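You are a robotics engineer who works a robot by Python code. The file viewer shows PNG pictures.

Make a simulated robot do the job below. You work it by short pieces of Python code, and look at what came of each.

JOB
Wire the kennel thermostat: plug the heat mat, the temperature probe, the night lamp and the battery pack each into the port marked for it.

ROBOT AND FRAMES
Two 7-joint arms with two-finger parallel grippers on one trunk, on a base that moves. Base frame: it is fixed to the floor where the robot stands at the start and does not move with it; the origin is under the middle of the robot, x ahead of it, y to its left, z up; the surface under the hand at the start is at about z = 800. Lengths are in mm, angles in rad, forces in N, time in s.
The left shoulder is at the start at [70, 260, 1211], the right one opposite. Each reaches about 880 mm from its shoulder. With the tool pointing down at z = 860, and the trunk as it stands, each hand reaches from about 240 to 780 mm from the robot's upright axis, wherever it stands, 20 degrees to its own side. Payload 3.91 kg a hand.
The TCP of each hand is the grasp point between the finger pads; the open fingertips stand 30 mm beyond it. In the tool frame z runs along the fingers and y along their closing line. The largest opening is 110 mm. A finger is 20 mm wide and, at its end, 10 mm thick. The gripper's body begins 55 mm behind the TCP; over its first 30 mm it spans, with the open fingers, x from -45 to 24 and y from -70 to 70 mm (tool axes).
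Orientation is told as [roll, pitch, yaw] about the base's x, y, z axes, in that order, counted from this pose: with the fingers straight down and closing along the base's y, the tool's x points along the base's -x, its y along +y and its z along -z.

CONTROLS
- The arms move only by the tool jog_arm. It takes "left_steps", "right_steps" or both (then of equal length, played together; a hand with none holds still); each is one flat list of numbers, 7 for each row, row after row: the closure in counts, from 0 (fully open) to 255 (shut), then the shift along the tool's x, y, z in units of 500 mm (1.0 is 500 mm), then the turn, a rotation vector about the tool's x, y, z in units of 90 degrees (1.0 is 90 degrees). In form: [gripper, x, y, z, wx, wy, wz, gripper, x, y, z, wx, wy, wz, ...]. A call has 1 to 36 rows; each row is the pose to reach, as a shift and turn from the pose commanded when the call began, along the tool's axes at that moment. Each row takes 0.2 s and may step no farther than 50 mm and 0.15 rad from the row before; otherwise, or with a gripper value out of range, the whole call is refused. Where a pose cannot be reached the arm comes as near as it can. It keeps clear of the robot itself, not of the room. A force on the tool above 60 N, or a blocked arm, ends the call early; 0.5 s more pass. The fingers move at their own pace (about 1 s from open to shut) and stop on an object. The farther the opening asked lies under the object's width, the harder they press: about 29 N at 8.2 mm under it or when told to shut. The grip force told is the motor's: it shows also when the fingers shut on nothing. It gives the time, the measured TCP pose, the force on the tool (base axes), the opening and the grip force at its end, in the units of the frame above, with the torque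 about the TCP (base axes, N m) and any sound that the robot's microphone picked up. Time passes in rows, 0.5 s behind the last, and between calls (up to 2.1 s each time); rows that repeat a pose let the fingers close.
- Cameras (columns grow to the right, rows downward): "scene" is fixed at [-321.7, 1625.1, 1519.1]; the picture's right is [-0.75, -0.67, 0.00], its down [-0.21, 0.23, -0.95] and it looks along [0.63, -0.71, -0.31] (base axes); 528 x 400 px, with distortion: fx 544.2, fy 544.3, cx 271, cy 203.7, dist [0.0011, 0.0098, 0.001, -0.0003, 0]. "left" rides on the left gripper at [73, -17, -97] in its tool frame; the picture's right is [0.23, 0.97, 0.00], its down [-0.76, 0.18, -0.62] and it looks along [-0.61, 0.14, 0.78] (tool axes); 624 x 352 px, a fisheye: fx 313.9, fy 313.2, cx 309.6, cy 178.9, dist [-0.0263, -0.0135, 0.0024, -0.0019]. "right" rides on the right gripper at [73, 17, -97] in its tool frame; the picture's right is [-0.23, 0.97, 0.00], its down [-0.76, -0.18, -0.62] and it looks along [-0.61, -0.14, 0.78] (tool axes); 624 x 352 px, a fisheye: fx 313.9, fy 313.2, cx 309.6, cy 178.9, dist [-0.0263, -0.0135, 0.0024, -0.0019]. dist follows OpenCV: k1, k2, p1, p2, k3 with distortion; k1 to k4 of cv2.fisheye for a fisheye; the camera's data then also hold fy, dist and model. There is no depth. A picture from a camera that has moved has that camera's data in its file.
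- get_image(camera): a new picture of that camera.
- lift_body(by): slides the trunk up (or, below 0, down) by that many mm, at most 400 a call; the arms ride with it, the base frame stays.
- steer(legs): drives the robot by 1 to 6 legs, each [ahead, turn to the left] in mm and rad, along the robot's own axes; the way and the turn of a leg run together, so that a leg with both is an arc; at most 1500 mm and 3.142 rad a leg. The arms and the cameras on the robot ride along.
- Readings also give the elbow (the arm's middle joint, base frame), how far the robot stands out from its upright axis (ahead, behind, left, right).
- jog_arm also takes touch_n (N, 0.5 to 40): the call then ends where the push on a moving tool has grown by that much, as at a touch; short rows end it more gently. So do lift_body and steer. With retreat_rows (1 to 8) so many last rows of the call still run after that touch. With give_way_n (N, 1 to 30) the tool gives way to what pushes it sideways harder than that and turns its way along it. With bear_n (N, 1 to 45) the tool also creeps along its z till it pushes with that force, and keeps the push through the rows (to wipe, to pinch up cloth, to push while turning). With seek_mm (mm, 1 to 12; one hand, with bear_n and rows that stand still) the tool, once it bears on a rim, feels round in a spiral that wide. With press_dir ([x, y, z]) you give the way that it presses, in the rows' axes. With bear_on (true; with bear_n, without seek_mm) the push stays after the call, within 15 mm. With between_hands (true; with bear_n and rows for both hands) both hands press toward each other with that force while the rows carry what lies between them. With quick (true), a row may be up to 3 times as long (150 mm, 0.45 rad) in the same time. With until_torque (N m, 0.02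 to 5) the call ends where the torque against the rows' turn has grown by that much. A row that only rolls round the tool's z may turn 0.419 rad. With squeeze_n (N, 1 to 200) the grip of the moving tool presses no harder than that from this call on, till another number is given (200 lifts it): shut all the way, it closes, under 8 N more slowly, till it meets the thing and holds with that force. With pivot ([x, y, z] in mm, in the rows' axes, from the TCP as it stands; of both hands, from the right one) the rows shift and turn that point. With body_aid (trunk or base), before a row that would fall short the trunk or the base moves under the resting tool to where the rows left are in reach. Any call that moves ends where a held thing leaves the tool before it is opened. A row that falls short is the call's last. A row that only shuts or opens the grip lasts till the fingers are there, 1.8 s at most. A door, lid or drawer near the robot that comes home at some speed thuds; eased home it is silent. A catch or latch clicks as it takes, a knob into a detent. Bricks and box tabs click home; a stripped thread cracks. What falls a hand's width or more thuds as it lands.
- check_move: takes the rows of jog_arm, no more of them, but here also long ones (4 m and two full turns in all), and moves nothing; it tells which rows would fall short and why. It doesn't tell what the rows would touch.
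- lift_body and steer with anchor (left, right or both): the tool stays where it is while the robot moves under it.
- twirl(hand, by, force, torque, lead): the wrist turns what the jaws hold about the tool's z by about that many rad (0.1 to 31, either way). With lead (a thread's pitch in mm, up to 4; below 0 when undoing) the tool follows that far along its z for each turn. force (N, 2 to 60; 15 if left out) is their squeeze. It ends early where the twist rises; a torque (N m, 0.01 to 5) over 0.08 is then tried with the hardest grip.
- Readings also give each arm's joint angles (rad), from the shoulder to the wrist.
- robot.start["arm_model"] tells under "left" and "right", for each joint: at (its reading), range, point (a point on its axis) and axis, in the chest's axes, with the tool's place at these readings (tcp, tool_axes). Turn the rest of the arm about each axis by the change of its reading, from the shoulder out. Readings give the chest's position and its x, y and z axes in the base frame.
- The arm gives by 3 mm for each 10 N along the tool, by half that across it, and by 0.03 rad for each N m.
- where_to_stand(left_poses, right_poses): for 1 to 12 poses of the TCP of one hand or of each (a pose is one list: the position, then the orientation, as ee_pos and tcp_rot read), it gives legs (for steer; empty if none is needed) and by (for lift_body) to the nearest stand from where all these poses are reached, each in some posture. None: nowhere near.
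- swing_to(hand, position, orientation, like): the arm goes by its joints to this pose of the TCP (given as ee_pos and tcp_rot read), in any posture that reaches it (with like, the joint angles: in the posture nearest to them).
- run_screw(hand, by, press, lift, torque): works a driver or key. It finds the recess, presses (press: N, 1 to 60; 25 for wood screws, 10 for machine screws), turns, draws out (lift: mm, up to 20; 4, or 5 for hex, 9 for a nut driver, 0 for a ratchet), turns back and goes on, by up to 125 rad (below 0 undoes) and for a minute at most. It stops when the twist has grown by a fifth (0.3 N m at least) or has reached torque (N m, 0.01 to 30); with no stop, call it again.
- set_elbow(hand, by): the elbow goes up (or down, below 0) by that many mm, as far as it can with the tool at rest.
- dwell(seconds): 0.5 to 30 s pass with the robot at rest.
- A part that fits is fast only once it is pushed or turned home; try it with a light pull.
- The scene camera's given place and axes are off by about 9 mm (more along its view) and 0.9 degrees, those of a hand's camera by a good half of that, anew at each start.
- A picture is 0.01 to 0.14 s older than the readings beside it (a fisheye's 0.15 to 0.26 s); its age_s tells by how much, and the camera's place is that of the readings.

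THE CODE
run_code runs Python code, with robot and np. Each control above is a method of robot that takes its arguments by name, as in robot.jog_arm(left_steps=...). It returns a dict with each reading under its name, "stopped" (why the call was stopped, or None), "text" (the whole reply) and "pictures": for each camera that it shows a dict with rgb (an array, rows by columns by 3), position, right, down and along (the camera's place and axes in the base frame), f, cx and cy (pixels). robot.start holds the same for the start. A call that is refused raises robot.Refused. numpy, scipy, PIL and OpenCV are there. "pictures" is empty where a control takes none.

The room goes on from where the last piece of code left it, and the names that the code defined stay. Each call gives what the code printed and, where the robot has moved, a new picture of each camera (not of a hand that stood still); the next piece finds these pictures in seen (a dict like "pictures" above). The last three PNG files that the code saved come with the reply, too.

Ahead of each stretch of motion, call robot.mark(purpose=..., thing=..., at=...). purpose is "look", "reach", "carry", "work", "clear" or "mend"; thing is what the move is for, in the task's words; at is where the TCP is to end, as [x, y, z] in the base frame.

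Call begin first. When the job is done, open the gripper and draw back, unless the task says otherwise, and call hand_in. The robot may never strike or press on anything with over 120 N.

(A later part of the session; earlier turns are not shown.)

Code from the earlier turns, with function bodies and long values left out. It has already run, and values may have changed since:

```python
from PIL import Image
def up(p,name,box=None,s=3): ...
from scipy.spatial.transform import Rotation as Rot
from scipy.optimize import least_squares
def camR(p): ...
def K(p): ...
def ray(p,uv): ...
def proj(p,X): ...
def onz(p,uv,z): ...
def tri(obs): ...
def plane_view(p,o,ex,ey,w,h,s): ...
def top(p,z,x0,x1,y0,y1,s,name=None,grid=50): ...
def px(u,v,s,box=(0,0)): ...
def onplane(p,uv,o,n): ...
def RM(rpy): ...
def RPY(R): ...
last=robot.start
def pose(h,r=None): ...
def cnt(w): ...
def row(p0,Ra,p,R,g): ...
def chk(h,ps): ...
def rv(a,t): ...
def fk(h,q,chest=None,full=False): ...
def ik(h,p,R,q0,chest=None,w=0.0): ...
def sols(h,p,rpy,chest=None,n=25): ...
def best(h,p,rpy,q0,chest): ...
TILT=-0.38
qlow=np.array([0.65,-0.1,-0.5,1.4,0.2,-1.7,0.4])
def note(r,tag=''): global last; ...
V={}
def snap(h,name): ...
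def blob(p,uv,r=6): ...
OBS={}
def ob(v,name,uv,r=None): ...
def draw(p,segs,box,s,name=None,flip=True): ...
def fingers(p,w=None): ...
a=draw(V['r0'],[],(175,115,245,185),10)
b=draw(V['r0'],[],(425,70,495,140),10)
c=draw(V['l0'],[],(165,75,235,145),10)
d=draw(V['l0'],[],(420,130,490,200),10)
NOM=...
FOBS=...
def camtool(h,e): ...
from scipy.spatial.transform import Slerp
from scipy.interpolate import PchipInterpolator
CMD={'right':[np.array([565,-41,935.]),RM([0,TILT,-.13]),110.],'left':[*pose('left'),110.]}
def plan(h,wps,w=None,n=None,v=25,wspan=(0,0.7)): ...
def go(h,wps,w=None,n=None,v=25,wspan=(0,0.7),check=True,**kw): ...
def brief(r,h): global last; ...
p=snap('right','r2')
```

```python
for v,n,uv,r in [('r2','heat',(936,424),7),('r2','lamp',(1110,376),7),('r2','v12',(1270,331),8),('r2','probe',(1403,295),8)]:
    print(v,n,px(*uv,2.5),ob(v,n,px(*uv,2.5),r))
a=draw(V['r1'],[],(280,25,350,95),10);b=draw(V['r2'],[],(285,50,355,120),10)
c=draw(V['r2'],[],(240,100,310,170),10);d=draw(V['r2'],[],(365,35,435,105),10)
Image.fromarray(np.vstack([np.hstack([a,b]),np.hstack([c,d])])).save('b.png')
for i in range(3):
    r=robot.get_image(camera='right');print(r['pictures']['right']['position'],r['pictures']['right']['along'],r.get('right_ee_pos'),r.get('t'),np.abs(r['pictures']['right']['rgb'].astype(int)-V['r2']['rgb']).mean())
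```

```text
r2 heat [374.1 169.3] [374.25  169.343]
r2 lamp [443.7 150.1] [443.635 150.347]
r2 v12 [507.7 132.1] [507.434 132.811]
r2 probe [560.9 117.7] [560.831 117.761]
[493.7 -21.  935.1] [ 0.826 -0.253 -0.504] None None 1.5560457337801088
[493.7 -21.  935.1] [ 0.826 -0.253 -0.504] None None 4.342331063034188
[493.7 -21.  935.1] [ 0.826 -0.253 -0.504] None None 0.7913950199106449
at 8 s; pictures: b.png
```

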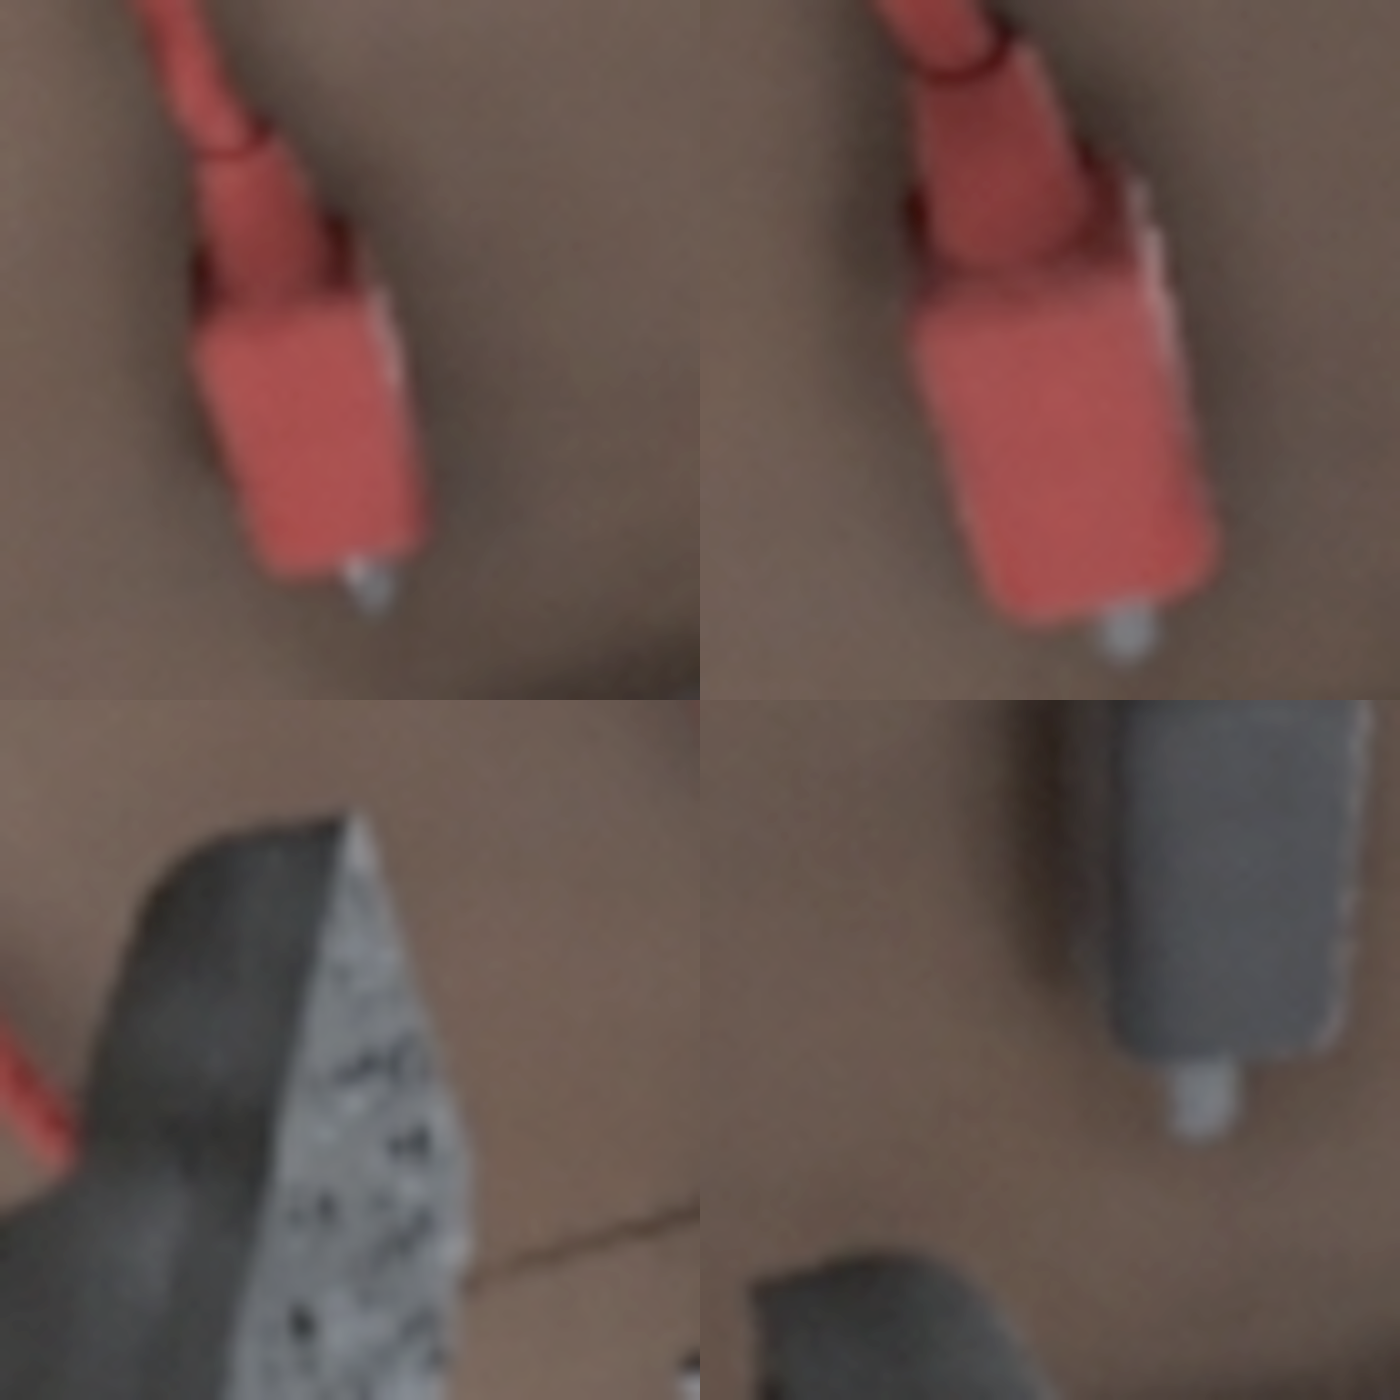

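```python
FOBS+=[('right',40.2,1,-1,px(356,105,10,(240,100))),('right',40.2,-1,-1,px(477,465,10,(240,100))),('right',40.2,1,1,px(47,584,10,(365,35)))]
# nominal camera axes in tool (averaged)
NOM['right']=(np.array([73,17,-97.]),Rot.from_matrix([V[v]['R'].T@camR(V[v]) for v in('r0','r1','r2')]).mean().as_matrix())
M=np.diag([1,-1,1.]);NOM['left']=(np.array([73,-17,-97.]),M@NOM['right'][1]@np.diag([-1,1,1.]))
def toolpose(p):
    t,Rc=NOM[p['h']]; R=camR(p)@Rc.T; return p['position']-R@t,R
E={'right':np.array([-6.8,-9.3,3.8,.005,-.006,-.005]),'left':np.array([-8,-8.7,9.2,.005,-.002,0])}
JIT={}
def cal(v,e=None,j=None):
    p=V[v];h=p['h'];e=E[h] if e is None else e; j=JIT.get(v,np.zeros(6)) if j is None else j
    if 'tp' not in p: p['tp']=toolpose(p)
    T,R=p['tp']; T=T+j[:3]; R=Rot.from_rotvec(j[3:]).as_matrix()@R
    t,Rc=NOM[h]; Rw=R@Rot.from_rotvec(e[3:]).as_matrix()@Rc; q=dict(p)
    q.update(position=T+R@(t+e[:3]),right=Rw[:,0],down=Rw[:,1],along=Rw[:,2],tcp=T,R=R); return q
from scipy.ndimage import gaussian_filter1d
LOBS={}
def findlines(v,p,xs,z,yaw=0.045,span=7):
    out=[]
    n=np.array([np.cos(yaw),np.sin(yaw),0]);t=np.array([-np.sin(yaw),np.cos(yaw),0])
    for k,x in enumerate(xs):
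        for y in np.arange(-330,180,14):
            o=np.array([x,0,z])+t*y
            uv=proj(p,[o,o+n*span,o-n*span])
            if uv.min()<4 or uv[:,0].max()>618 or uv[:,1].max()>200: continue
            im=plane_view(p,o-n*span*1.5-t*6,n,t,3*span,12,4).astype(float); pr=im.mean(0)
            if (pr[:,0]/(pr[:,2]+1)).min()<1.25 or (pr[:,0]/(pr[:,1]+1)).max()>1.6: continue
            g=pr.mean(1); d=gaussian_filter1d(g,14)-gaussian_filter1d(g,3); i=np.argmax(d[12:-12])+12
            if d[i]<0.035*g.mean() or i in(12,len(d)-13): continue
            i=i+0.5*(d[i-1]-d[i+1])/(d[i-1]-2*d[i]+d[i+1])
            out.append((k,*proj(p,o+n*(i/4-span*1.5))))
    LOBS[v]=np.array(out);print(v,len(out))
for v in V: findlines(v,V[v],[420,549,677],800)
for v,b,c in[('r1',(280,25),dict(rl=(189,335),rr=(378,292),fl=(262,586),fr=(436,546),tip=(376,606),boot=(228,152))),('r2',(285,50),dict(rl=(205,315),rr=(462,258),fl=(300,640),fr=(530,582),tip=(428,650),boot=(258,73)))]:
    for k,uv in c.items(): ob(v,'red_'+k,px(*uv,10,b))
ob('r0','red_tip',px(1023,464,2.5));ob('l0','red_tip',px(255,175,2.5))
ob('r0','blk_tip',px(1102,434,2.5));ob('l0','blk_tip',px(335,158,2.5));ob('r1','blk_tip',px(971,216,4,(140,0)));ob('r2','blk_tip',px(500,425,10,(365,35)))
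PN=['heat','lamp','v12','probe']
G=dict(port=np.array([667,-40,838,.045,46.]),tab=np.array([797,427,556,684,.045]),fin=np.array([10,30,0.]))
def portpos(n,g=None):
    g=G['port'] if g is None else g
    return g[:3]+PN.index(n)*g[4]*np.array([-np.sin(g[3]),np.cos(g[3]),0])
PT={}
def BA(usef=True,store=True,verbose=True):
    vs=sorted({v for v,n in OBS}); ns=sorted({n for v,n in OBS if n not in PN})
    x0=np.r_[E['right'],E['left'],G['port'],G['tab'],G['fin'],np.concatenate([JIT.get(v,np.zeros(6)) for v in vs]),np.concatenate([tri([(cal(v),OBS[v,m]) for v,m in OBS if m==n])[0] for n in ns])]
    def un(x): return {'right':x[:6],'left':x[6:12]},x[12:17],x[17:22],x[22:25],dict(zip(vs,x[25:25+6*len(vs)].reshape(-1,6))),dict(zip(ns,x[25+6*len(vs):].reshape(-1,3)))
    def f(x,show=False):
        e,g,tb,fn,j,pt=un(x); out=[]
        for v in vs:
            c=cal(v,e[V[v]['h']],j[v]); nn=[n for vv,n in OBS if vv==v]
            r=proj(c,[portpos(n,g) if n in PN else pt[n] for n in nn])-[OBS[v,n] for n in nn]
            if show: print(v,{n:a.round(1).tolist() for n,a in zip(nn,r)},j[v][:3].round(2),(j[v][3:]*1000).round(1))
            out+=[(r/np.array([.25 if n in PN else .7 for n in nn])[:,None]).ravel(),j[v][:3]/.35,j[v][3:]/.0015]
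            lo=LOBS.get(v,[])
            if len(lo):
                X=onz(c,lo[:,1:],tb[0]); n=np.array([np.cos(tb[4]),np.sin(tb[4]),0])
                d=(X@n-tb[1:4][lo[:,0].astype(int)]*n[0]); D=X-c['position']; d=d*314*np.abs(D[:,2])/(D**2).sum(1)
                if show: print('   lines rms px',d.std().round(2),d.mean().round(2))
                out.append(d/.6)
        for h in e:
            out+=[e[h][:3]/6,e[h][3:]/.009]
            if usef:
                fo=[a for a in FOBS if a[0]==h]
                r=proj(camtool(h,e[h]),[[fn[0]*sx,sy*(w/2+fn[2]),fn[1]] for _,w,sx,sy,uv in fo])-[a[4] for a in fo]; out.append(r.ravel()/.5)
                if show: print(h,'fingers',r.round(1).tolist())
        out.append((fn-[10,30,0])/[.5,.3,.5])
        return np.concatenate(out)
    s=least_squares(f,x0,x_scale='jac',loss='soft_l1',f_scale=2,max_nfev=40); sd=np.sqrt(np.diag(np.linalg.inv(s.jac.T@s.jac)))
    e,g,tb,fn,j,pt=un(s.x)
    if verbose: f(s.x,True)
    print('cost',s.cost,'\nE',e,'\n sd',sd[:12],'\nport',g,sd[12:17],'\ntab',tb,sd[17:22],'fin',fn)
    if verbose: print({k:a.round(1).tolist() for k,a in pt.items()})
    if store: E.update(e);G.update(port=g,tab=tb,fin=fn);JIT.update(j);PT.update(pt)
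BA(False,False,False);BA()
```

```text
l0 46
r0 55
r1 23
r2 21
cost 20.368145982265457 
E {'right': array([ 5.969, -1.15 , -0.354,  0.011,  0.003, -0.   ]), 'left': array([-0.612,  3.457,  6.843,  0.003,  0.003,  0.003])} 
 sd [4.588 4.387 4.046 0.002 0.004 0.003 4.402 4.707 3.859 0.005 0.008 0.004] 
port [663.91  -33.393 830.995   0.052  47.2  ] [4.085 4.369 5.013 0.005 0.349] 
tab [789.453 412.526 545.341 677.954   0.053] [5.179 4.689 4.26  4.251 0.004] fin [10. 30.  0.]
l0 {'heat': [-0.0, 0.0], 'lamp': [0.0, 0.0], 'v12': [0.1, -0.0], 'red_tip': [-0.1, -0.3], 'blk_tip': [-0.2, 0.2]} [ 0.08  0.05 -0.01] [ 0.4 -0.3 -0.6]
   lines rms px 0.09 0.01
r0 {'heat': [-0.1, 0.1], 'lamp': [-0.0, 0.1], 'v12': [0.0, 0.1], 'red_tip': [-0.9, -0.4], 'blk_tip': [-0.0, -0.4]} [ 0.04 -0.22  0.03] [-1.3 -0.5 -0.5]
   lines rms px 0.1 0.01
r1 {'heat': [0.1, -0.3], 'lamp': [-0.1, -0.2], 'probe': [-0.1, 0.1], 'red_rl': [0.6, -0.1], 'red_rr': [0.4, -0.2], 'red_fl': [0.6, -0.1], 'red_fr': [0.6, -0.2], 'red_tip': [-0.0, 0.1], 'red_boot': [0.3, -0.1], 'blk_tip': [-0.2, 0.8]} [ 0.    0.88 -1.59] [1.3 1.3 0.3]
   lines rms px 0.07 -0.01
r2 {'heat': [0.0, 0.1], 'lamp': [-0.1, 0.2], 'v12': [0.1, -0.0], 'probe': [0.1, -0.1], 'red_rl': [-0.4, 0.1], 'red_rr': [-0.3, 0.2], 'red_fl': [-0.4, 0.1], 'red_fr': [-0.4, 0.2], 'red_tip': [0.4, 0.1], 'red_boot': [-0.2, 0.1], 'blk_tip': [0.2, -0.6]} [-0.12 -0.47  1.28] [-0.4 -0.8  0.5]
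   lines rms px 0.07 -0.01
right fingers [[-0.1, -0.2], [0.2, -0.0], [0.0, -0.1], [-0.1, 0.2], [0.5, 0.6], [-0.3, -0.0], [-0.1, -0.4]]
left fingers [[-0.1, 0.3], [0.5, -0.2], [-0.3, -0.2]]
cost 33.466918505154275 
E {'right': array([-6.235, -8.246,  1.824,  0.012, -0.004, -0.003]), 'left': array([-6.583, -9.356,  7.963,  0.003, -0.008, -0.003])} 
 sd [0.425 0.343 0.78  0.002 0.003 0.002 0.553 0.497 0.736 0.003 0.004 0.002] 
port [673.009 -41.606 836.44    0.058  46.421] [0.959 0.46  1.254 0.003 0.164] 
tab [795.229 424.188 555.434 686.98    0.058] [1.482 0.722 0.82  1.278 0.002] fin [ 9.707 29.94   0.867]
{'blk_tip': [634.0, -2.6, 803.6], 'red_boot': [596.0, -55.4, 807.8], 'red_fl': [635.1, -67.1, 811.2], 'red_fr': [638.5, -53.3, 808.6], 'red_rl': [612.1, -64.3, 806.5], 'red_rr': [612.7, -49.6, 807.6], 'red_tip': [647.7, -61.6, 803.7]}
at 8 s; pictures: none, as the robot has not moved
```

```python
def snap(h,name,n=4):
    ps=[robot.get_image(camera=h)['pictures'][h] for i in range(n)]
    p=dict(ps[-1]); p['rgb']=np.mean([a['rgb'] for a in ps],0).round().astype(np.uint8); p['h']=h
    if h!='scene':
        p['tcp'],p['R']=pose(h); p['w']=last[h+'_grip_width']; p['cmd']=[np.array(a) for a in CMD[h][:2]]; p['tp']=toolpose(p); p['q']=last[h+'_joint angles']
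        print(name,'cam-tcp',p['tp'][0].round(1),RPY(p['tp'][1]),'cmd',p['cmd'][0].round(1),RPY(p['cmd'][1]),'fk',fk(h,p['q'])[0].round(1))
    V[name]=p; return p
p=snap('right','r2b')
for n in PN: print(n,blob(p,OBS['r2',n],7)-OBS['r2',n])
for v in ('r0','r1','r2','l0'): print(v,V[v]['tp'][0],RPY(V[v]['tp'][1]),V[v]['tcp'],V[v]['age_s'])
print(fk('right',[0.539,-0.023,-0.778,1.592,0.318,-1.77,0.579])[0])
```

```text
r2b cam-tcp [594.  -51.7 871.6] [-0.003 -0.375 -0.131] cmd [594. -52. 872.] [ 0.   -0.38 -0.13] fk [594.6 -50.7 872.6]
heat [ 0.019 -0.021]
lamp [0.002 0.007]
v12 [-0.012  0.012]
probe [ 0.02  -0.002]
r0 [ 354.262 -155.139 1103.036] [ 0.001 -0.001 -0.001] [ 353.9 -155.2 1103.2] 0.24
r1 [565.361 -41.929 935.392] [-0.005 -0.378 -0.128] [565.8 -40.6 935.1] 0.236
r2 [593.983 -51.667 871.619] [-0.003 -0.375 -0.131] [592.9 -50.5 871.7] 0.246
l0 [ 547.6   238.36 1091.41] [ 0.001  0.004 -0.001] [ 547.7  236.5 1092.6] 0.17
[565.676 -40.509 936.108]
at 8 s; pictures: none, as the robot has not moved
```

```python
del V['r2b']
robot.mark(purpose='reach',thing='battery pack plug',at=[613.5,-57.2,829])
go('right',[([613.5,-57.2,829],[0,TILT,-.125])],w=30,n=6,touch_n=3)
p=snap('right','r3');up(p,'a.png',None,2.5)
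draw(p,[],(270,70,400,180),10,'b.png')
```

```text
t 10.8 stopped stopped in row 6 (right hand): the force on the tool changed by as much as was asked; the commanded pose now lies on the row's line, as far along as the tool got right [613.0, -55.7, 831.6] [0.0, -0.381, -0.124] F [-0.2, -0.4, 0.7] T [0.02, -0.03, 0.0] w 30.2 0.0 q [0.511, -0.106, -0.609, 1.182, 0.246, -1.374, 0.494] el [275.2, -200.2, 1008.1] chest [1.1, 0.6, 1321.7]
   >> right joints allow a turn about the tool's z of: [0.698, -6.109]
   >> stopped in row 6 (right hand): the force on the tool changed by as much as was asked; the commanded pose now lies on the row's line, as far along as the tool got
r3 cam-tcp [613.2 -56.8 831. ] [-0.001 -0.379 -0.126] cmd [613.  -55.7 831.6] [ 0.    -0.38  -0.125] fk [613.8 -55.8 832.9]
at 11 s; pictures: scene, right, a.png, b.png
```

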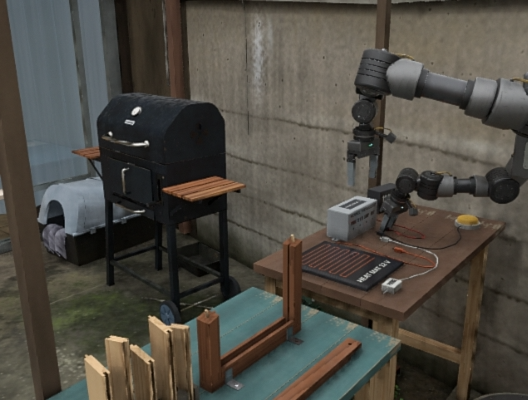

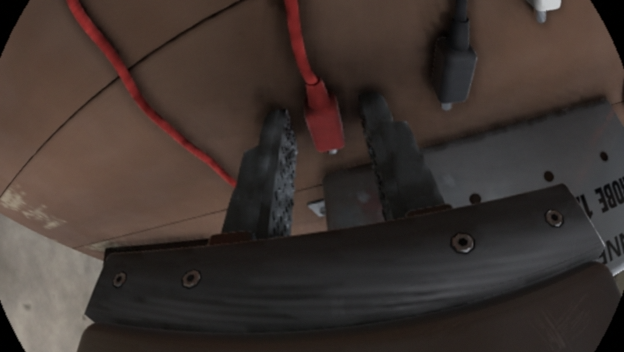

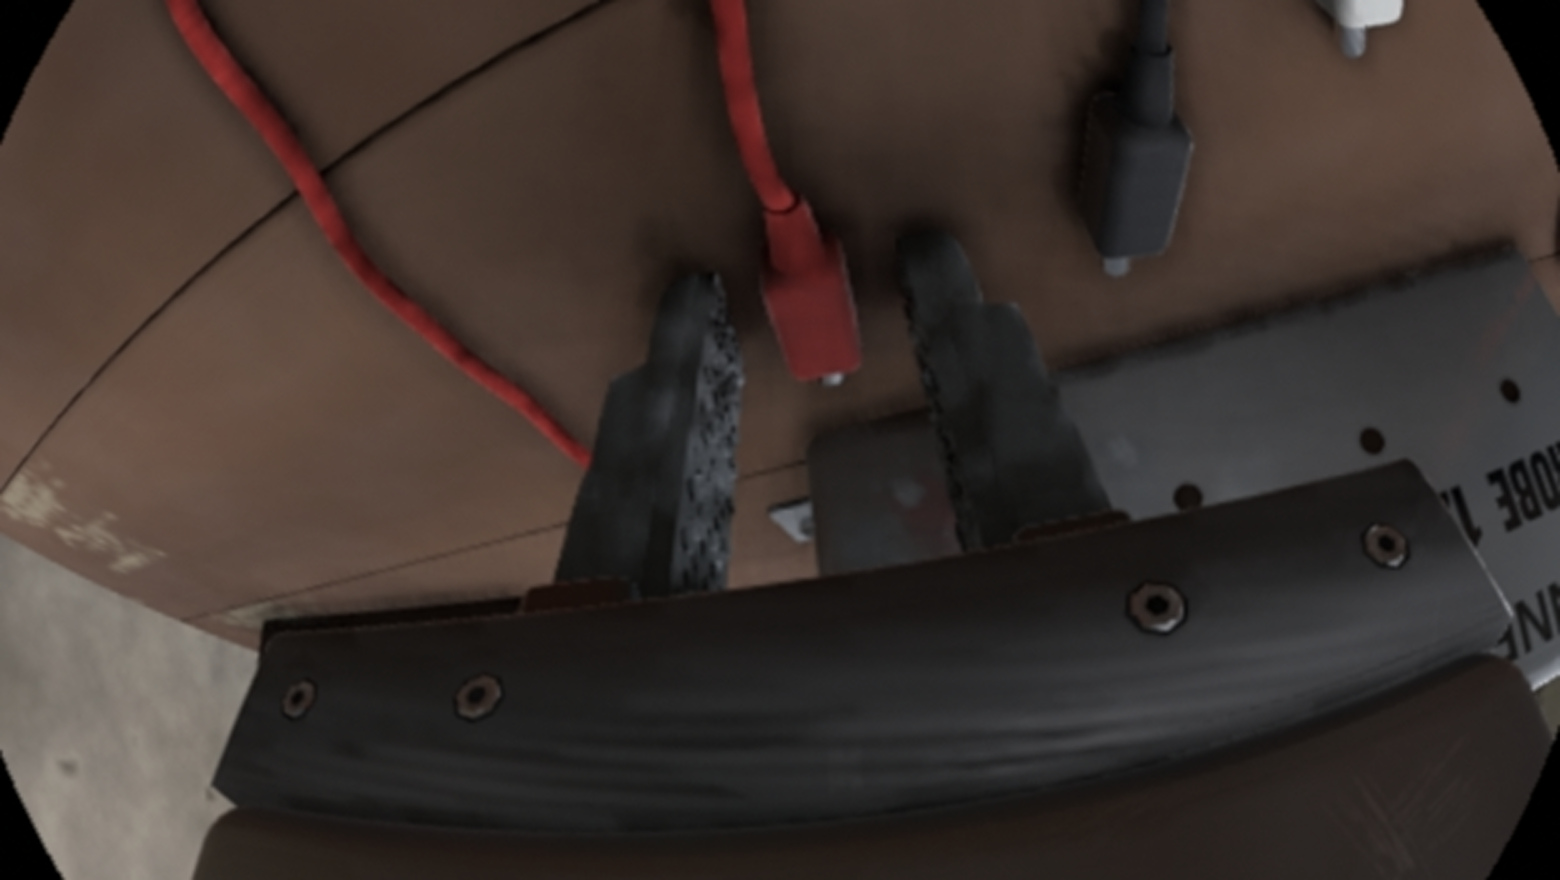

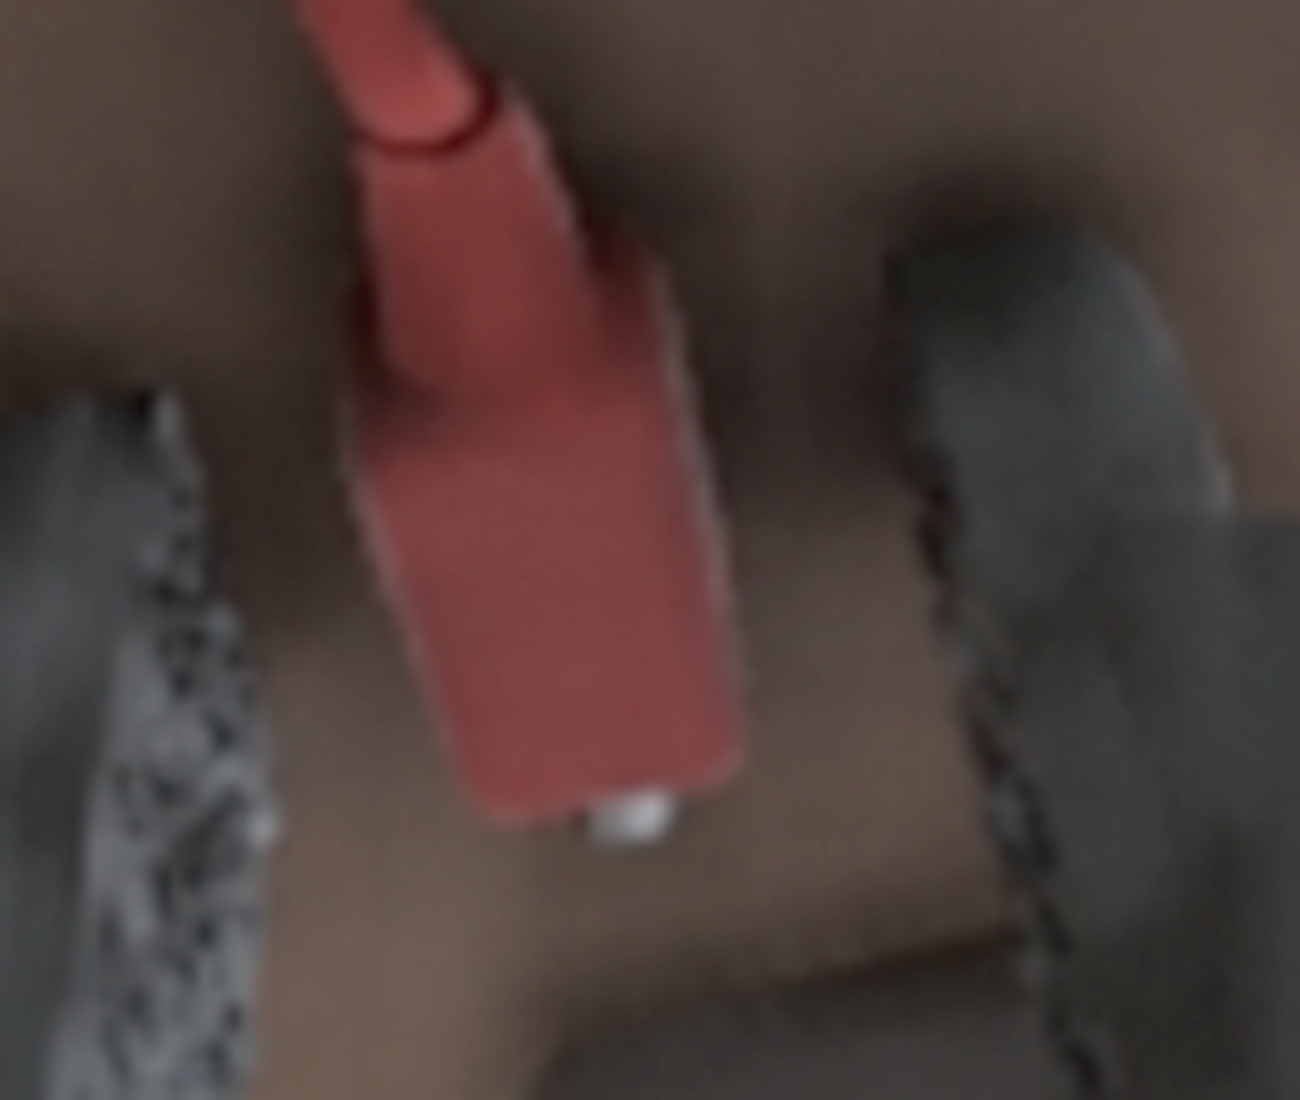

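```python
for v,n,uv,r in [('r3','v12',(1372,440),8),('r3','probe',(1510,390),8)]: ob(v,n,px(*uv,2.5),r)
for k,uv in dict(rl=(345,472),rr=(690,398),fl=(475,835),fr=(755,775),tip=(635,838),boot=(432,150)).items(): ob('r3','red_'+k,px(*uv,10,(270,70)))
ob('r3','blk_tip',px(1116,271,2.5));ob('r3','wh_tip',px(1353,50,2.5));ob('r2','wh_tip',px(1209,12,2.5));ob('l0','wh_tip',px(407,89,2.5))
findlines('r3',cal('r3'),G['tab'][1:4],G['tab'][0])
for v,c in (('r1',[565,-41,935]),('r2',[594,-52,872]),('r3',[613,-57,831]),('r0',None),('l0',None)):
    T,R=toolpose(V[v]); V[v]['tp']=(np.mean([T,V[v]['tcp']]+([c] if c else []),0),R)
for h in E: E[h]=np.r_[E[h][:6],0,0,0]
_cal=cal;_ct=camtool
def intr(q,e):
    q['f']=313.9*(1+e[6]);q['fy']=313.2*(1+e[6]);q['cx']=309.6+e[7];q['cy']=178.9+e[8];return q
def cal(v,e=None,j=None):
    e=E[V[v]['h']] if e is None else e; return intr(_cal(v,e[:6],j),e)
def camtool(h,e=None):
    e=E[h] if e is None else e; return intr(_ct(h,e[:6]),e)
def BA(usef=True,store=True,verbose=True,fs=.004,zs=.3,js=.5):
    vs=sorted({v for v,n in OBS}); ns=sorted({n for v,n in OBS if n not in PN and sum(m==n for _,m in OBS)>1})
    x0=np.r_[E['right'],E['left'],G['port'],G['tab'],G['fin'],np.concatenate([JIT.get(v,np.zeros(6)) for v in vs]),np.concatenate([tri([(cal(v),OBS[v,m]) for v,m in OBS if m==n])[0] for n in ns])]
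    def un(x): return {'right':x[:9],'left':x[9:18]},x[18:23],x[23:28],x[28:31],dict(zip(vs,x[31:31+6*len(vs)].reshape(-1,6))),dict(zip(ns,x[31+6*len(vs):].reshape(-1,3)))
    def f(x,show=False):
        e,g,tb,fn,j,pt=un(x); out=[]
        for v in vs:
            c=cal(v,e[V[v]['h']],j[v]); nn=[n for vv,n in OBS if vv==v and (n in PN or n in ns)]
            r=proj(c,[portpos(n,g) if n in PN else pt[n] for n in nn])-[OBS[v,n] for n in nn]
            if show: print(v,{n:a.round(1).tolist() for n,a in zip(nn,r)},j[v][:3].round(2),(j[v][3:]*1000).round(1))
            out+=[(r/np.array([.25 if n in PN else .7 for n in nn])[:,None]).ravel(),j[v][:3]/js,j[v][3:]/.0015]
            lo=LOBS.get(v,[])
            if len(lo):
                X=onz(c,lo[:,1:],tb[0]); n=np.array([np.cos(tb[4]),np.sin(tb[4]),0])
                d=(X@n-tb[1:4][lo[:,0].astype(int)]*n[0]); D=X-c['position']; d=d*314*np.abs(D[:,2])/(D**2).sum(1)
                if show: print('   lines rms px',d.std().round(2),d.mean().round(2))
                out.append(d/.4)
        for h in e:
            out+=[e[h]/[6,6,6,.009,.009,.009,fs,fs*300,fs*300]]
            if usef:
                fo=[a for a in FOBS if a[0]==h]
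                r=proj(camtool(h,e[h]),[[fn[0]*sx,sy*(w/2+fn[2]),fn[1]] for _,w,sx,sy,uv in fo])-[a[4] for a in fo]; out.append(r.ravel()/.5)
                if show: print(h,'fingers',r.round(1).tolist())
        out+=[(fn-[10,30,0])/[.5,.3,.5],[(tb[0]-799.8)/zs]]
        return np.concatenate(out)
    s=least_squares(f,x0,x_scale='jac',loss='soft_l1',f_scale=2,max_nfev=25); sd=np.sqrt(np.diag(np.linalg.inv(s.jac.T@s.jac)))
    e,g,tb,fn,j,pt=un(s.x)
    if verbose: f(s.x,True)
    print('cost',s.cost,'\nE',e,'\n sd',sd[:18],'\nport',g,sd[18:23],'\ntab',tb,sd[23:28],'fin',fn)
    if verbose: print({k:a.round(1).tolist() for k,a in pt.items()})
    if store: E.update(e);G.update(port=g,tab=tb,fin=fn);JIT.update(j);PT.update(pt)
BA(False,False,False);BA(True,False,False,zs=10);BA(True,False,False,fs=.03);BA()
```

```text
r3 15
cost 22.903273794402836 
E {'right': array([-0.164, -1.283, -4.059,  0.011,  0.001, -0.004, -0.   ,  0.073, -0.212]), 'left': array([-2.018, -0.118,  4.595,  0.004,  0.   , -0.001,  0.   ,  0.31 , -0.022])} 
 sd [3.182 4.161 2.119 0.003 0.004 0.003 0.002 1.05  0.869 4.042 4.434 2.408 0.005 0.008 0.004 0.003 1.117 1.1  ] 
port [664.503 -33.28  840.856   0.058  46.279] [3.762 4.141 0.726 0.004 0.222] 
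tab [799.806 416.589 547.801 678.528   0.058] [0.299 3.928 3.768 3.932 0.003] fin [10. 30. -0.]
cost 31.710533959787103 
E {'right': array([-6.061, -8.256,  1.965,  0.012, -0.004, -0.004, -0.   ,  0.084, -0.396]), 'left': array([-6.956, -9.196,  7.664,  0.003, -0.006, -0.003,  0.   ,  0.22 ,  0.298])} 
 sd [0.461 0.313 0.823 0.003 0.003 0.003 0.002 1.047 0.859 0.588 0.569 0.935 0.004 0.005 0.003 0.003 1.091 1.011] 
port [671.268 -41.264 838.769   0.058  46.11 ] [0.912 0.387 0.854 0.003 0.168] 
tab [798.082 423.553 554.238 684.87    0.058] [1.017 0.677 0.745 1.114 0.002] fin [ 9.704 29.935  0.861]
cost 32.48420412245567 
E {'right': array([-5.758, -8.213,  1.331,  0.012, -0.004, -0.003,  0.001, -0.077, -0.441]), 'left': array([-6.66 , -8.596,  6.03 ,  0.002, -0.006, -0.005,  0.006,  1.943,  2.073])} 
 sd [0.424 0.329 0.769 0.006 0.004 0.004 0.003 2.214 1.386 0.674 0.832 1.339 0.007 0.006 0.005 0.006 2.619 2.204] 
port [670.128 -41.252 839.885   0.058  45.918] [0.83  0.393 0.515 0.003 0.193] 
tab [799.668 423.106 553.434 683.27    0.058] [0.298 0.617 0.572 0.873 0.002] fin [ 9.721 29.804  0.998]
l0 {'heat': [0.0, 0.0], 'lamp': [0.0, 0.0], 'v12': [0.0, -0.0], 'red_tip': [-0.2, -0.4], 'blk_tip': [-0.4, 0.3], 'wh_tip': [0.1, -0.1]} [ 0.14 -0.   -0.03] [ 0.2 -0.2 -0.3]
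   lines rms px 0.07 0.01
r0 {'heat': [0.0, -0.1], 'lamp': [-0.0, -0.1], 'v12': [-0.0, -0.0], 'red_tip': [-0.7, -0.5], 'blk_tip': [0.0, -0.4]} [ 0.2  -0.02 -0.03] [-0.8 -0.2  0.9]
   lines rms px 0.09 -0.02
r1 {'heat': [0.0, -0.1], 'lamp': [-0.1, -0.1], 'probe': [0.1, 0.1], 'red_rl': [0.2, -0.3], 'red_rr': [-0.0, -0.2], 'red_fl': [0.8, 0.1], 'red_fr': [0.1, -0.1], 'red_tip': [-0.3, 0.3], 'red_boot': [0.4, -0.1], 'blk_tip': [-0.4, 1.0]} [-0.35  0.44 -0.46] [ 1.3  0.6 -0.7]
   lines rms px 0.05 0.02
r2 {'heat': [0.1, -0.0], 'lamp': [-0.1, 0.2], 'v12': [0.1, -0.0], 'probe': [0.1, -0.1], 'red_rl': [-0.3, 0.3], 'red_rr': [-0.4, 0.4], 'red_fl': [0.0, -0.3], 'red_fr': [-0.7, 0.3], 'red_tip': [0.4, 0.4], 'red_boot': [0.2, -0.0], 'blk_tip': [0.2, -0.3], 'wh_tip': [0.0, -0.3]} [-0.52 -0.52  3.15] [-0.6 -0.7  0.3]
   lines rms px 0.07 0.0
r3 {'v12': [-0.1, 0.0], 'probe': [0.0, 0.0], 'red_rl': [0.1, -0.1], 'red_rr': [0.3, -0.2], 'red_fl': [-0.5, 0.2], 'red_fr': [0.4, -0.1], 'red_tip': [0.1, -0.3], 'red_boot': [-0.3, 0.1], 'blk_tip': [0.2, -0.3], 'wh_tip': [-0.1, 0.3]} [ 0.51  0.07 -0.08] [0.1 0.1 0. ]
   lines rms px 0.03 -0.02
right fingers [[0.0, -0.3], [0.3, -0.1], [-0.1, -0.1], [-0.3, 0.2], [0.3, 0.6], [-0.4, -0.1], [0.1, -0.4]]
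left fingers [[-0.1, 0.2], [0.4, -0.2], [-0.3, -0.1]]
cost 33.06253607160176 
E {'right': array([-5.665, -8.252,  1.314,  0.012, -0.005, -0.004,  0.   , -0.051, -0.31 ]), 'left': array([-6.919, -9.131,  6.943,  0.004, -0.004, -0.003,  0.001,  0.248,  0.36 ])} 
 sd [0.397 0.315 0.736 0.003 0.003 0.003 0.002 1.043 0.857 0.587 0.569 0.836 0.004 0.005 0.003 0.003 1.093 1.011] 
port [670.416 -41.153 839.863   0.059  46.001] [0.753 0.381 0.507 0.003 0.152] 
tab [799.653 423.036 553.448 683.577   0.059] [0.299 0.602 0.574 0.788 0.002] fin [ 9.736 29.795  1.02 ]
{'blk_tip': [631.6, -2.7, 807.6], 'red_boot': [594.7, -54.8, 810.5], 'red_fl': [635.1, -66.8, 812.6], 'red_fr': [636.0, -53.0, 812.5], 'red_rl': [607.4, -62.9, 813.4], 'red_rr': [609.5, -49.1, 812.6], 'red_tip': [644.7, -60.9, 808.2], 'wh_tip': [588.1, 41.9, 807.6]}
at 11 s; pictures: none, as the robot has not moved
```

```python
CMD['right'][0]=np.array([613.1,-56.8,831.2])
robot.mark(purpose='reach',thing='battery pack plug',at=[613.1,-56.8,831.7])
go('right',[([613.1,-56.8,831.7],None)],w=0,n=3)
p=snap('right','r4');a=draw(p,[],(270,70,400,180),6)
if 9<last['right_grip_width']<17:
    robot.mark(purpose='carry',thing='battery pack plug',at=[625,-230,900])
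    go('right',[([608,-70,875],None),([625,-230,900],[0,TILT,.4])],v=30)
    p=snap('right','r5');up(p,'a.png',None,2.5)
    a=np.hstack([a,draw(p,[],(270,70,400,180),6)])
Image.fromarray(a).save('b.png')
up(snap('scene','s1'),'c.png',(240,130,528,330),5)
```

```text
t 11.9 stopped None right [613.0, -56.5, 831.4] [0.0, -0.38, -0.126] F [-0.9, -0.1, 0.7] T [0.04, 0.01, 0.03] w 13.0 29.1 q [0.51, -0.105, -0.609, 1.185, 0.246, -1.374, 0.494] el [274.1, -202.8, 1006.1] chest [1.1, 0.5, 1321.8]
   >> right joints allow a turn about the tool's z of: [0.698, -6.109]
r4 cam-tcp [612.2 -57.2 831.9] [-0.    -0.379 -0.128] cmd [613.1 -56.8 831.7] [ 0.    -0.38  -0.125] fk [613.7 -56.1 833.3]
t 14.4 stopped None right [624.0, -230.5, 900.1] [-0.001, -0.384, 0.402] F [0.8, 0.0, -0.3] T [0.04, 0.02, 0.0] w 13.0 29.1 q [0.454, -0.133, 0.216, 1.504, -0.23, -1.6, -0.349] el [265.6, -218.1, 996.9] chest [1.3, 0.3, 1321.8]
   >> right joints allow a turn about the tool's z of: [4.887, -3.84]
r5 cam-tcp [ 623.7 -231.2  899.5] [-0.003 -0.384  0.4  ] cmd [ 625. -230.  900.] [ 0.   -0.38  0.4 ] fk [ 625.3 -229.5  902. ]
at 14 s; pictures: scene, right, a.png, b.png, c.png
```

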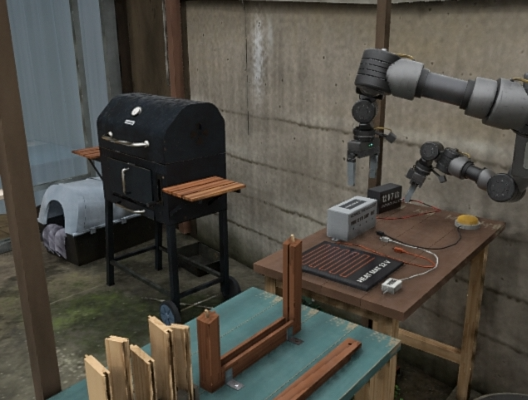

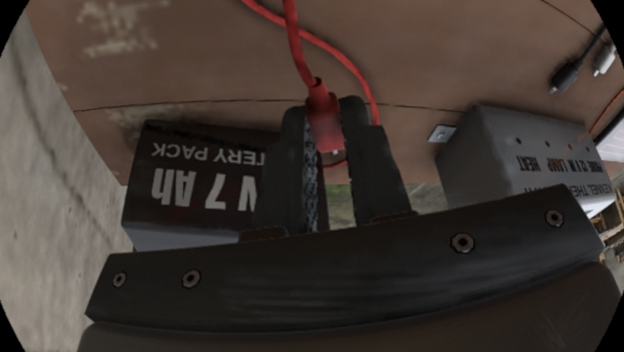

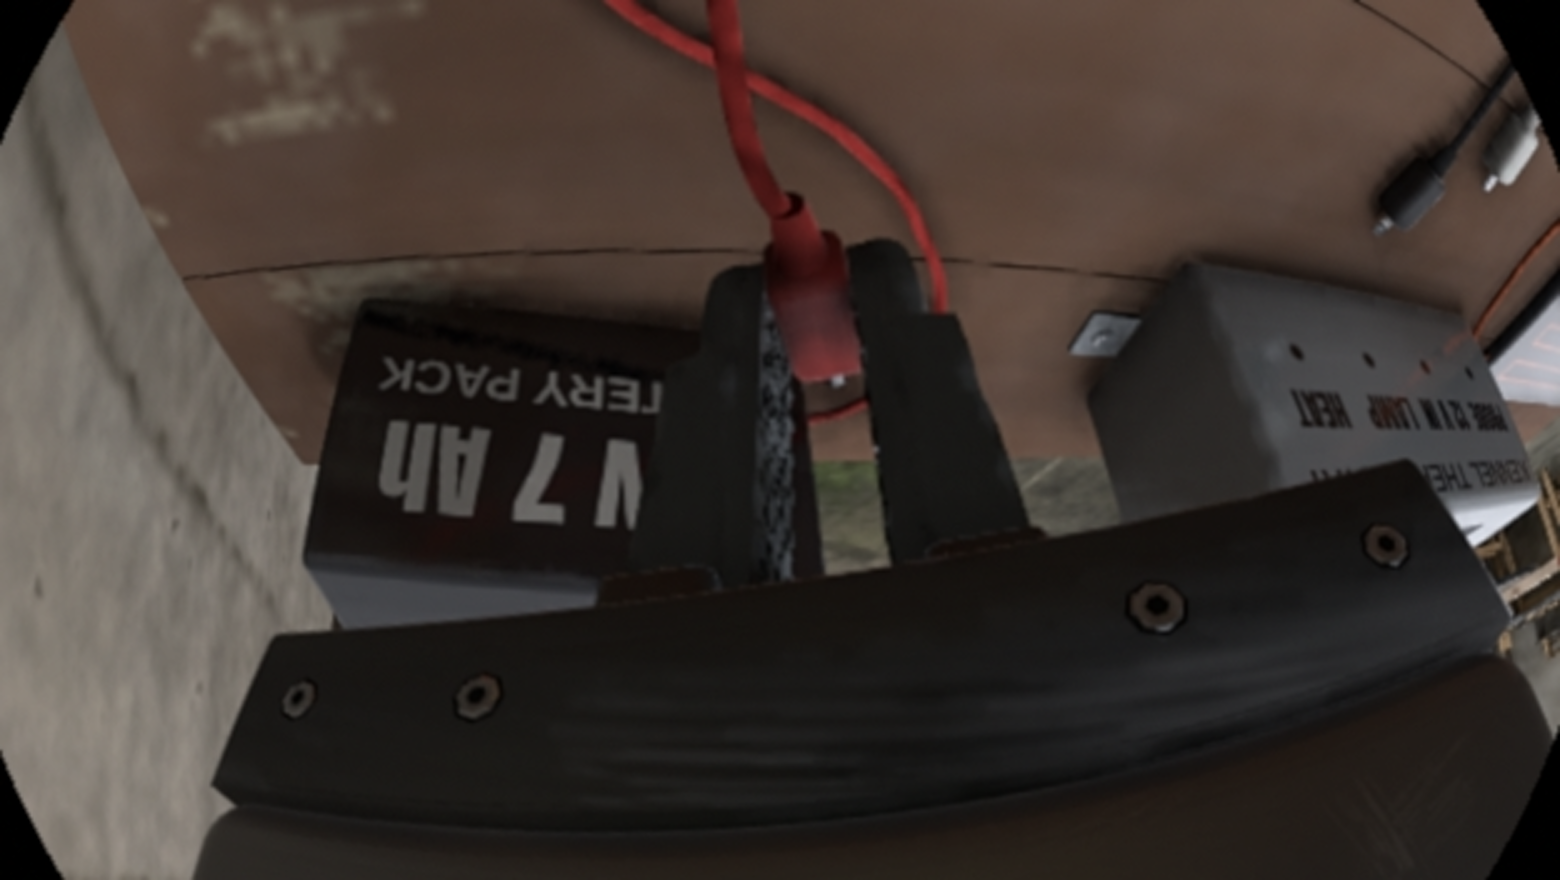

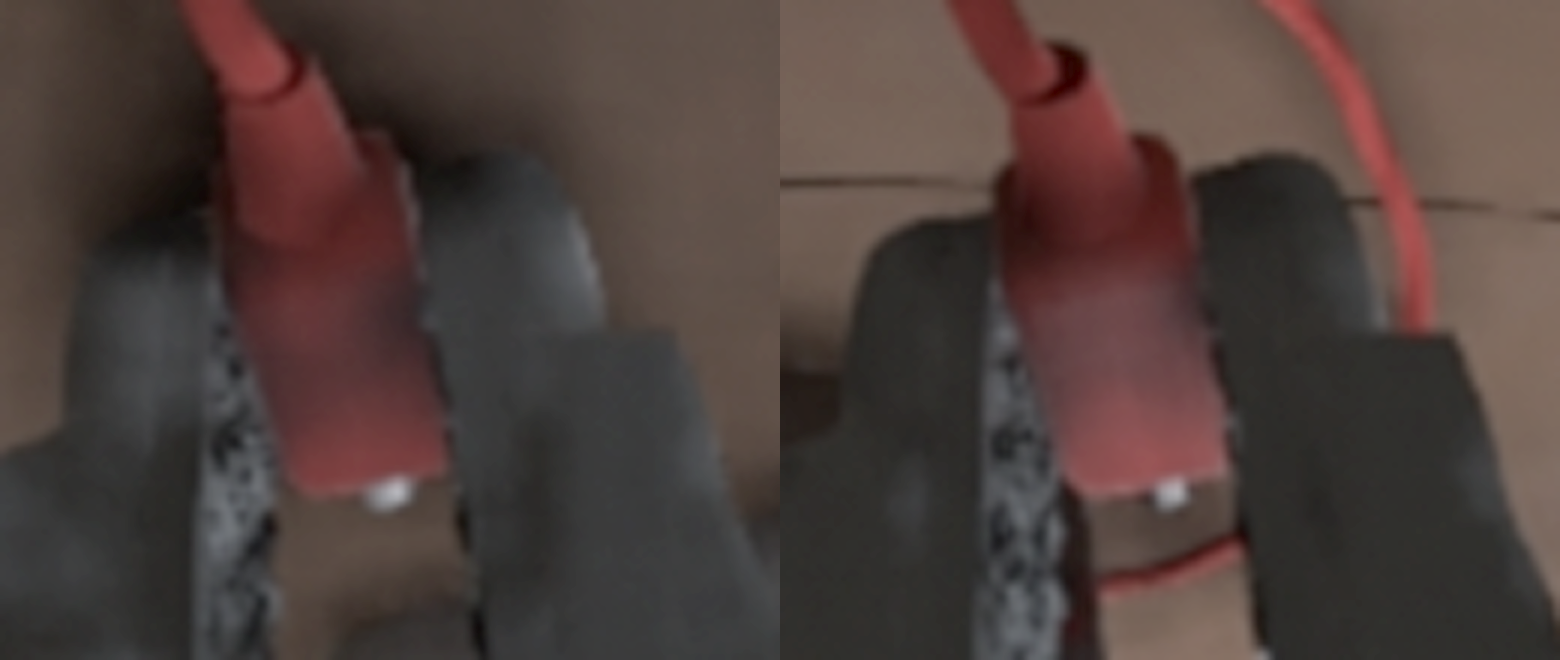

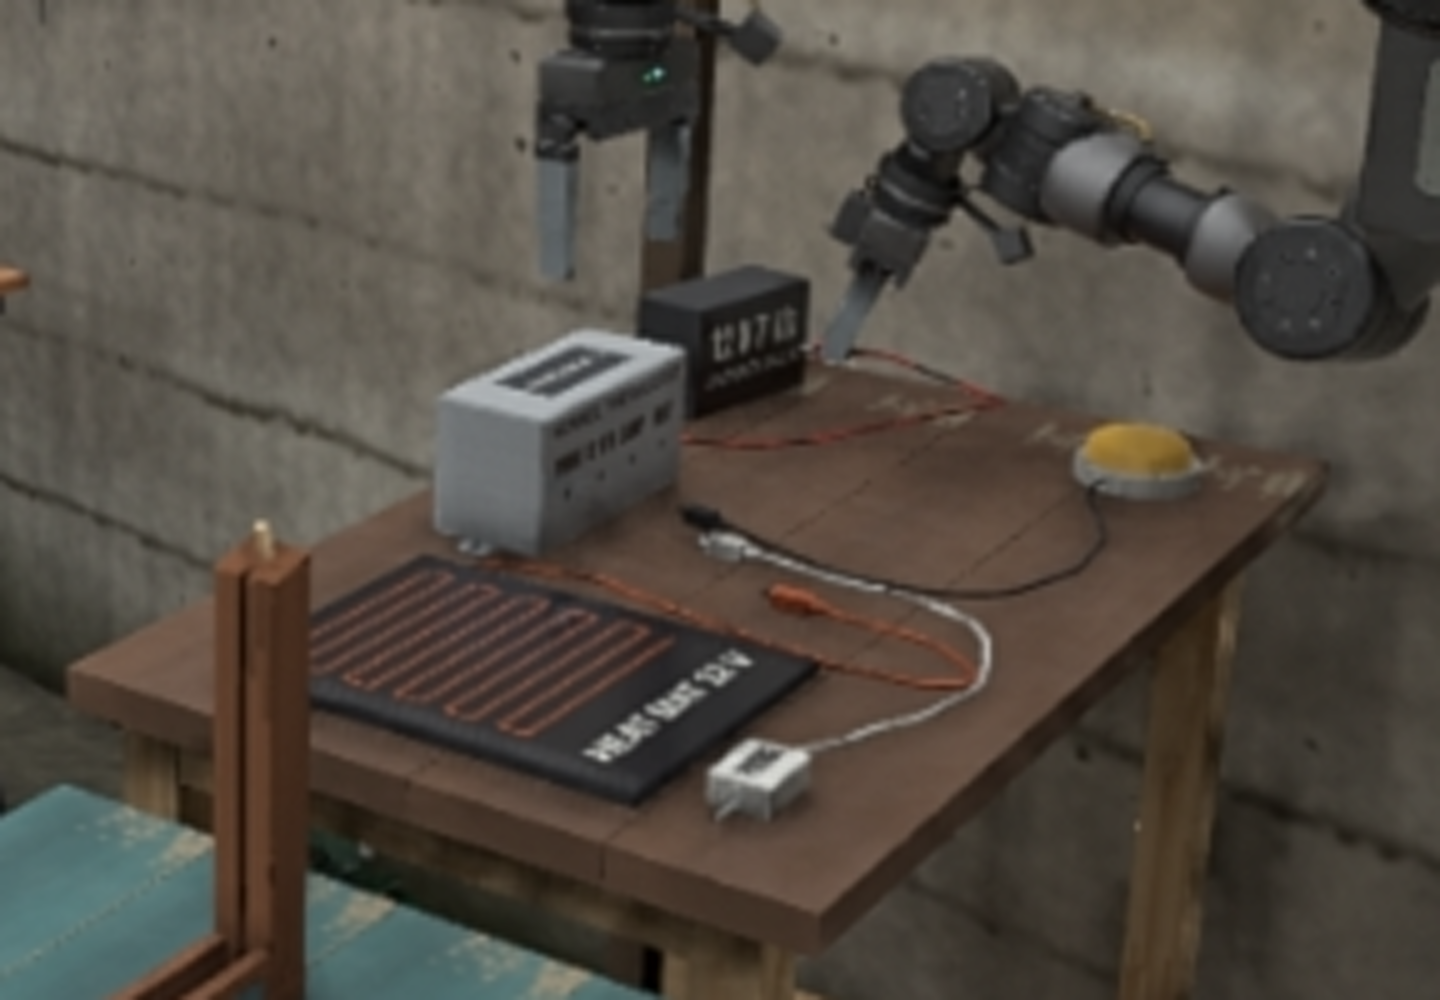

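```python
def avgpose(v):
    p=V[v];T,R=toolpose(p);p['tp']=(np.mean([T,p['tcp'],p['cmd'][0]],0),R)
_snap=snap
def snap(h,name,n=4):
    p=_snap(h,name,n)
    if h!='scene': avgpose(name)
    return p
avgpose('r4');avgpose('r5')
def addports(v,names,r=7):
    c=cal(v)
    for n in names:
        u=proj(c,portpos(n)); b=ob(v,n,u,r); print(v,n,b.round(1),(b-u).round(1))
    findlines(v,c,G['tab'][1:4],G['tab'][0])
addports('r5',PN,6)
c=cal('r0');print(onz(c,px(1252,217,2.5),811),onz(c,px(1250,245,2.5),807.5),onz(c,px(1250,175,2.5),807.5))
top(c,809,420,530,50,150,7,'b.png',grid=10)
T=[458,99,885]
q,mg=best('left',T,[0,TILT,.06],qlow,np.array(last['chest position']));print(q,mg)
T=[452,99,900]
q,mg=best('left',T,[0,TILT,.06],qlow,np.array(last['chest position']));print(q,mg)
robot.mark(purpose='reach',thing='heat mat plug',at=T)
brief(robot.swing_to(hand='left',position=T,orientation=[0,TILT,.06],like=[float(x) for x in q]),'left')
CMD['left']=[np.array(T,float),RM([0,TILT,.06]),110.]
p=snap('left','l1');up(p,'a.png',None,2.5)
top(cal('l1'),813.7,420,530,50,150,7,'c.png',grid=10)
```

```text
r5 heat [518.1 140.4] [-0.6 -1.4]
r5 lamp [547.1 143.6] [-0.3 -1.6]
r5 v12 [569.5 146.4] [-0.3 -1.8]
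r5 probe [587.1 148.7] [-0.3 -2. ]
r5 21
[482.404  96.75  811.   ] [503.345  98.839 807.5  ] [456.196  95.956 807.5  ]
[ 0.261  0.196 -0.807  1.945  0.197 -1.741  0.686] 0.2666235633722367
[ 0.268  0.199 -0.809  1.994  0.183 -1.793  0.703] 0.21413852221714613
t 17.9 stopped None left [451.2, 99.5, 900.4] [-0.003, -0.383, 0.06] F [0.0, 0.5, 0.7] T [0.0, -0.02, 0.0] w 109.9 0.0 q [0.258, 0.19, -0.785, 1.997, 0.145, -1.791, 0.714] el [186.0, 311.5, 965.9] chest [1.0, 0.5, 1321.8]
l1 cam-tcp [451.9  98.9 900.4] [-0.    -0.382  0.059] cmd [452.  99. 900.] [-0.   -0.38  0.06] fk [452.4  99.2 901.1]
at 18 s; pictures: scene, left, b.png, a.png, c.png
```

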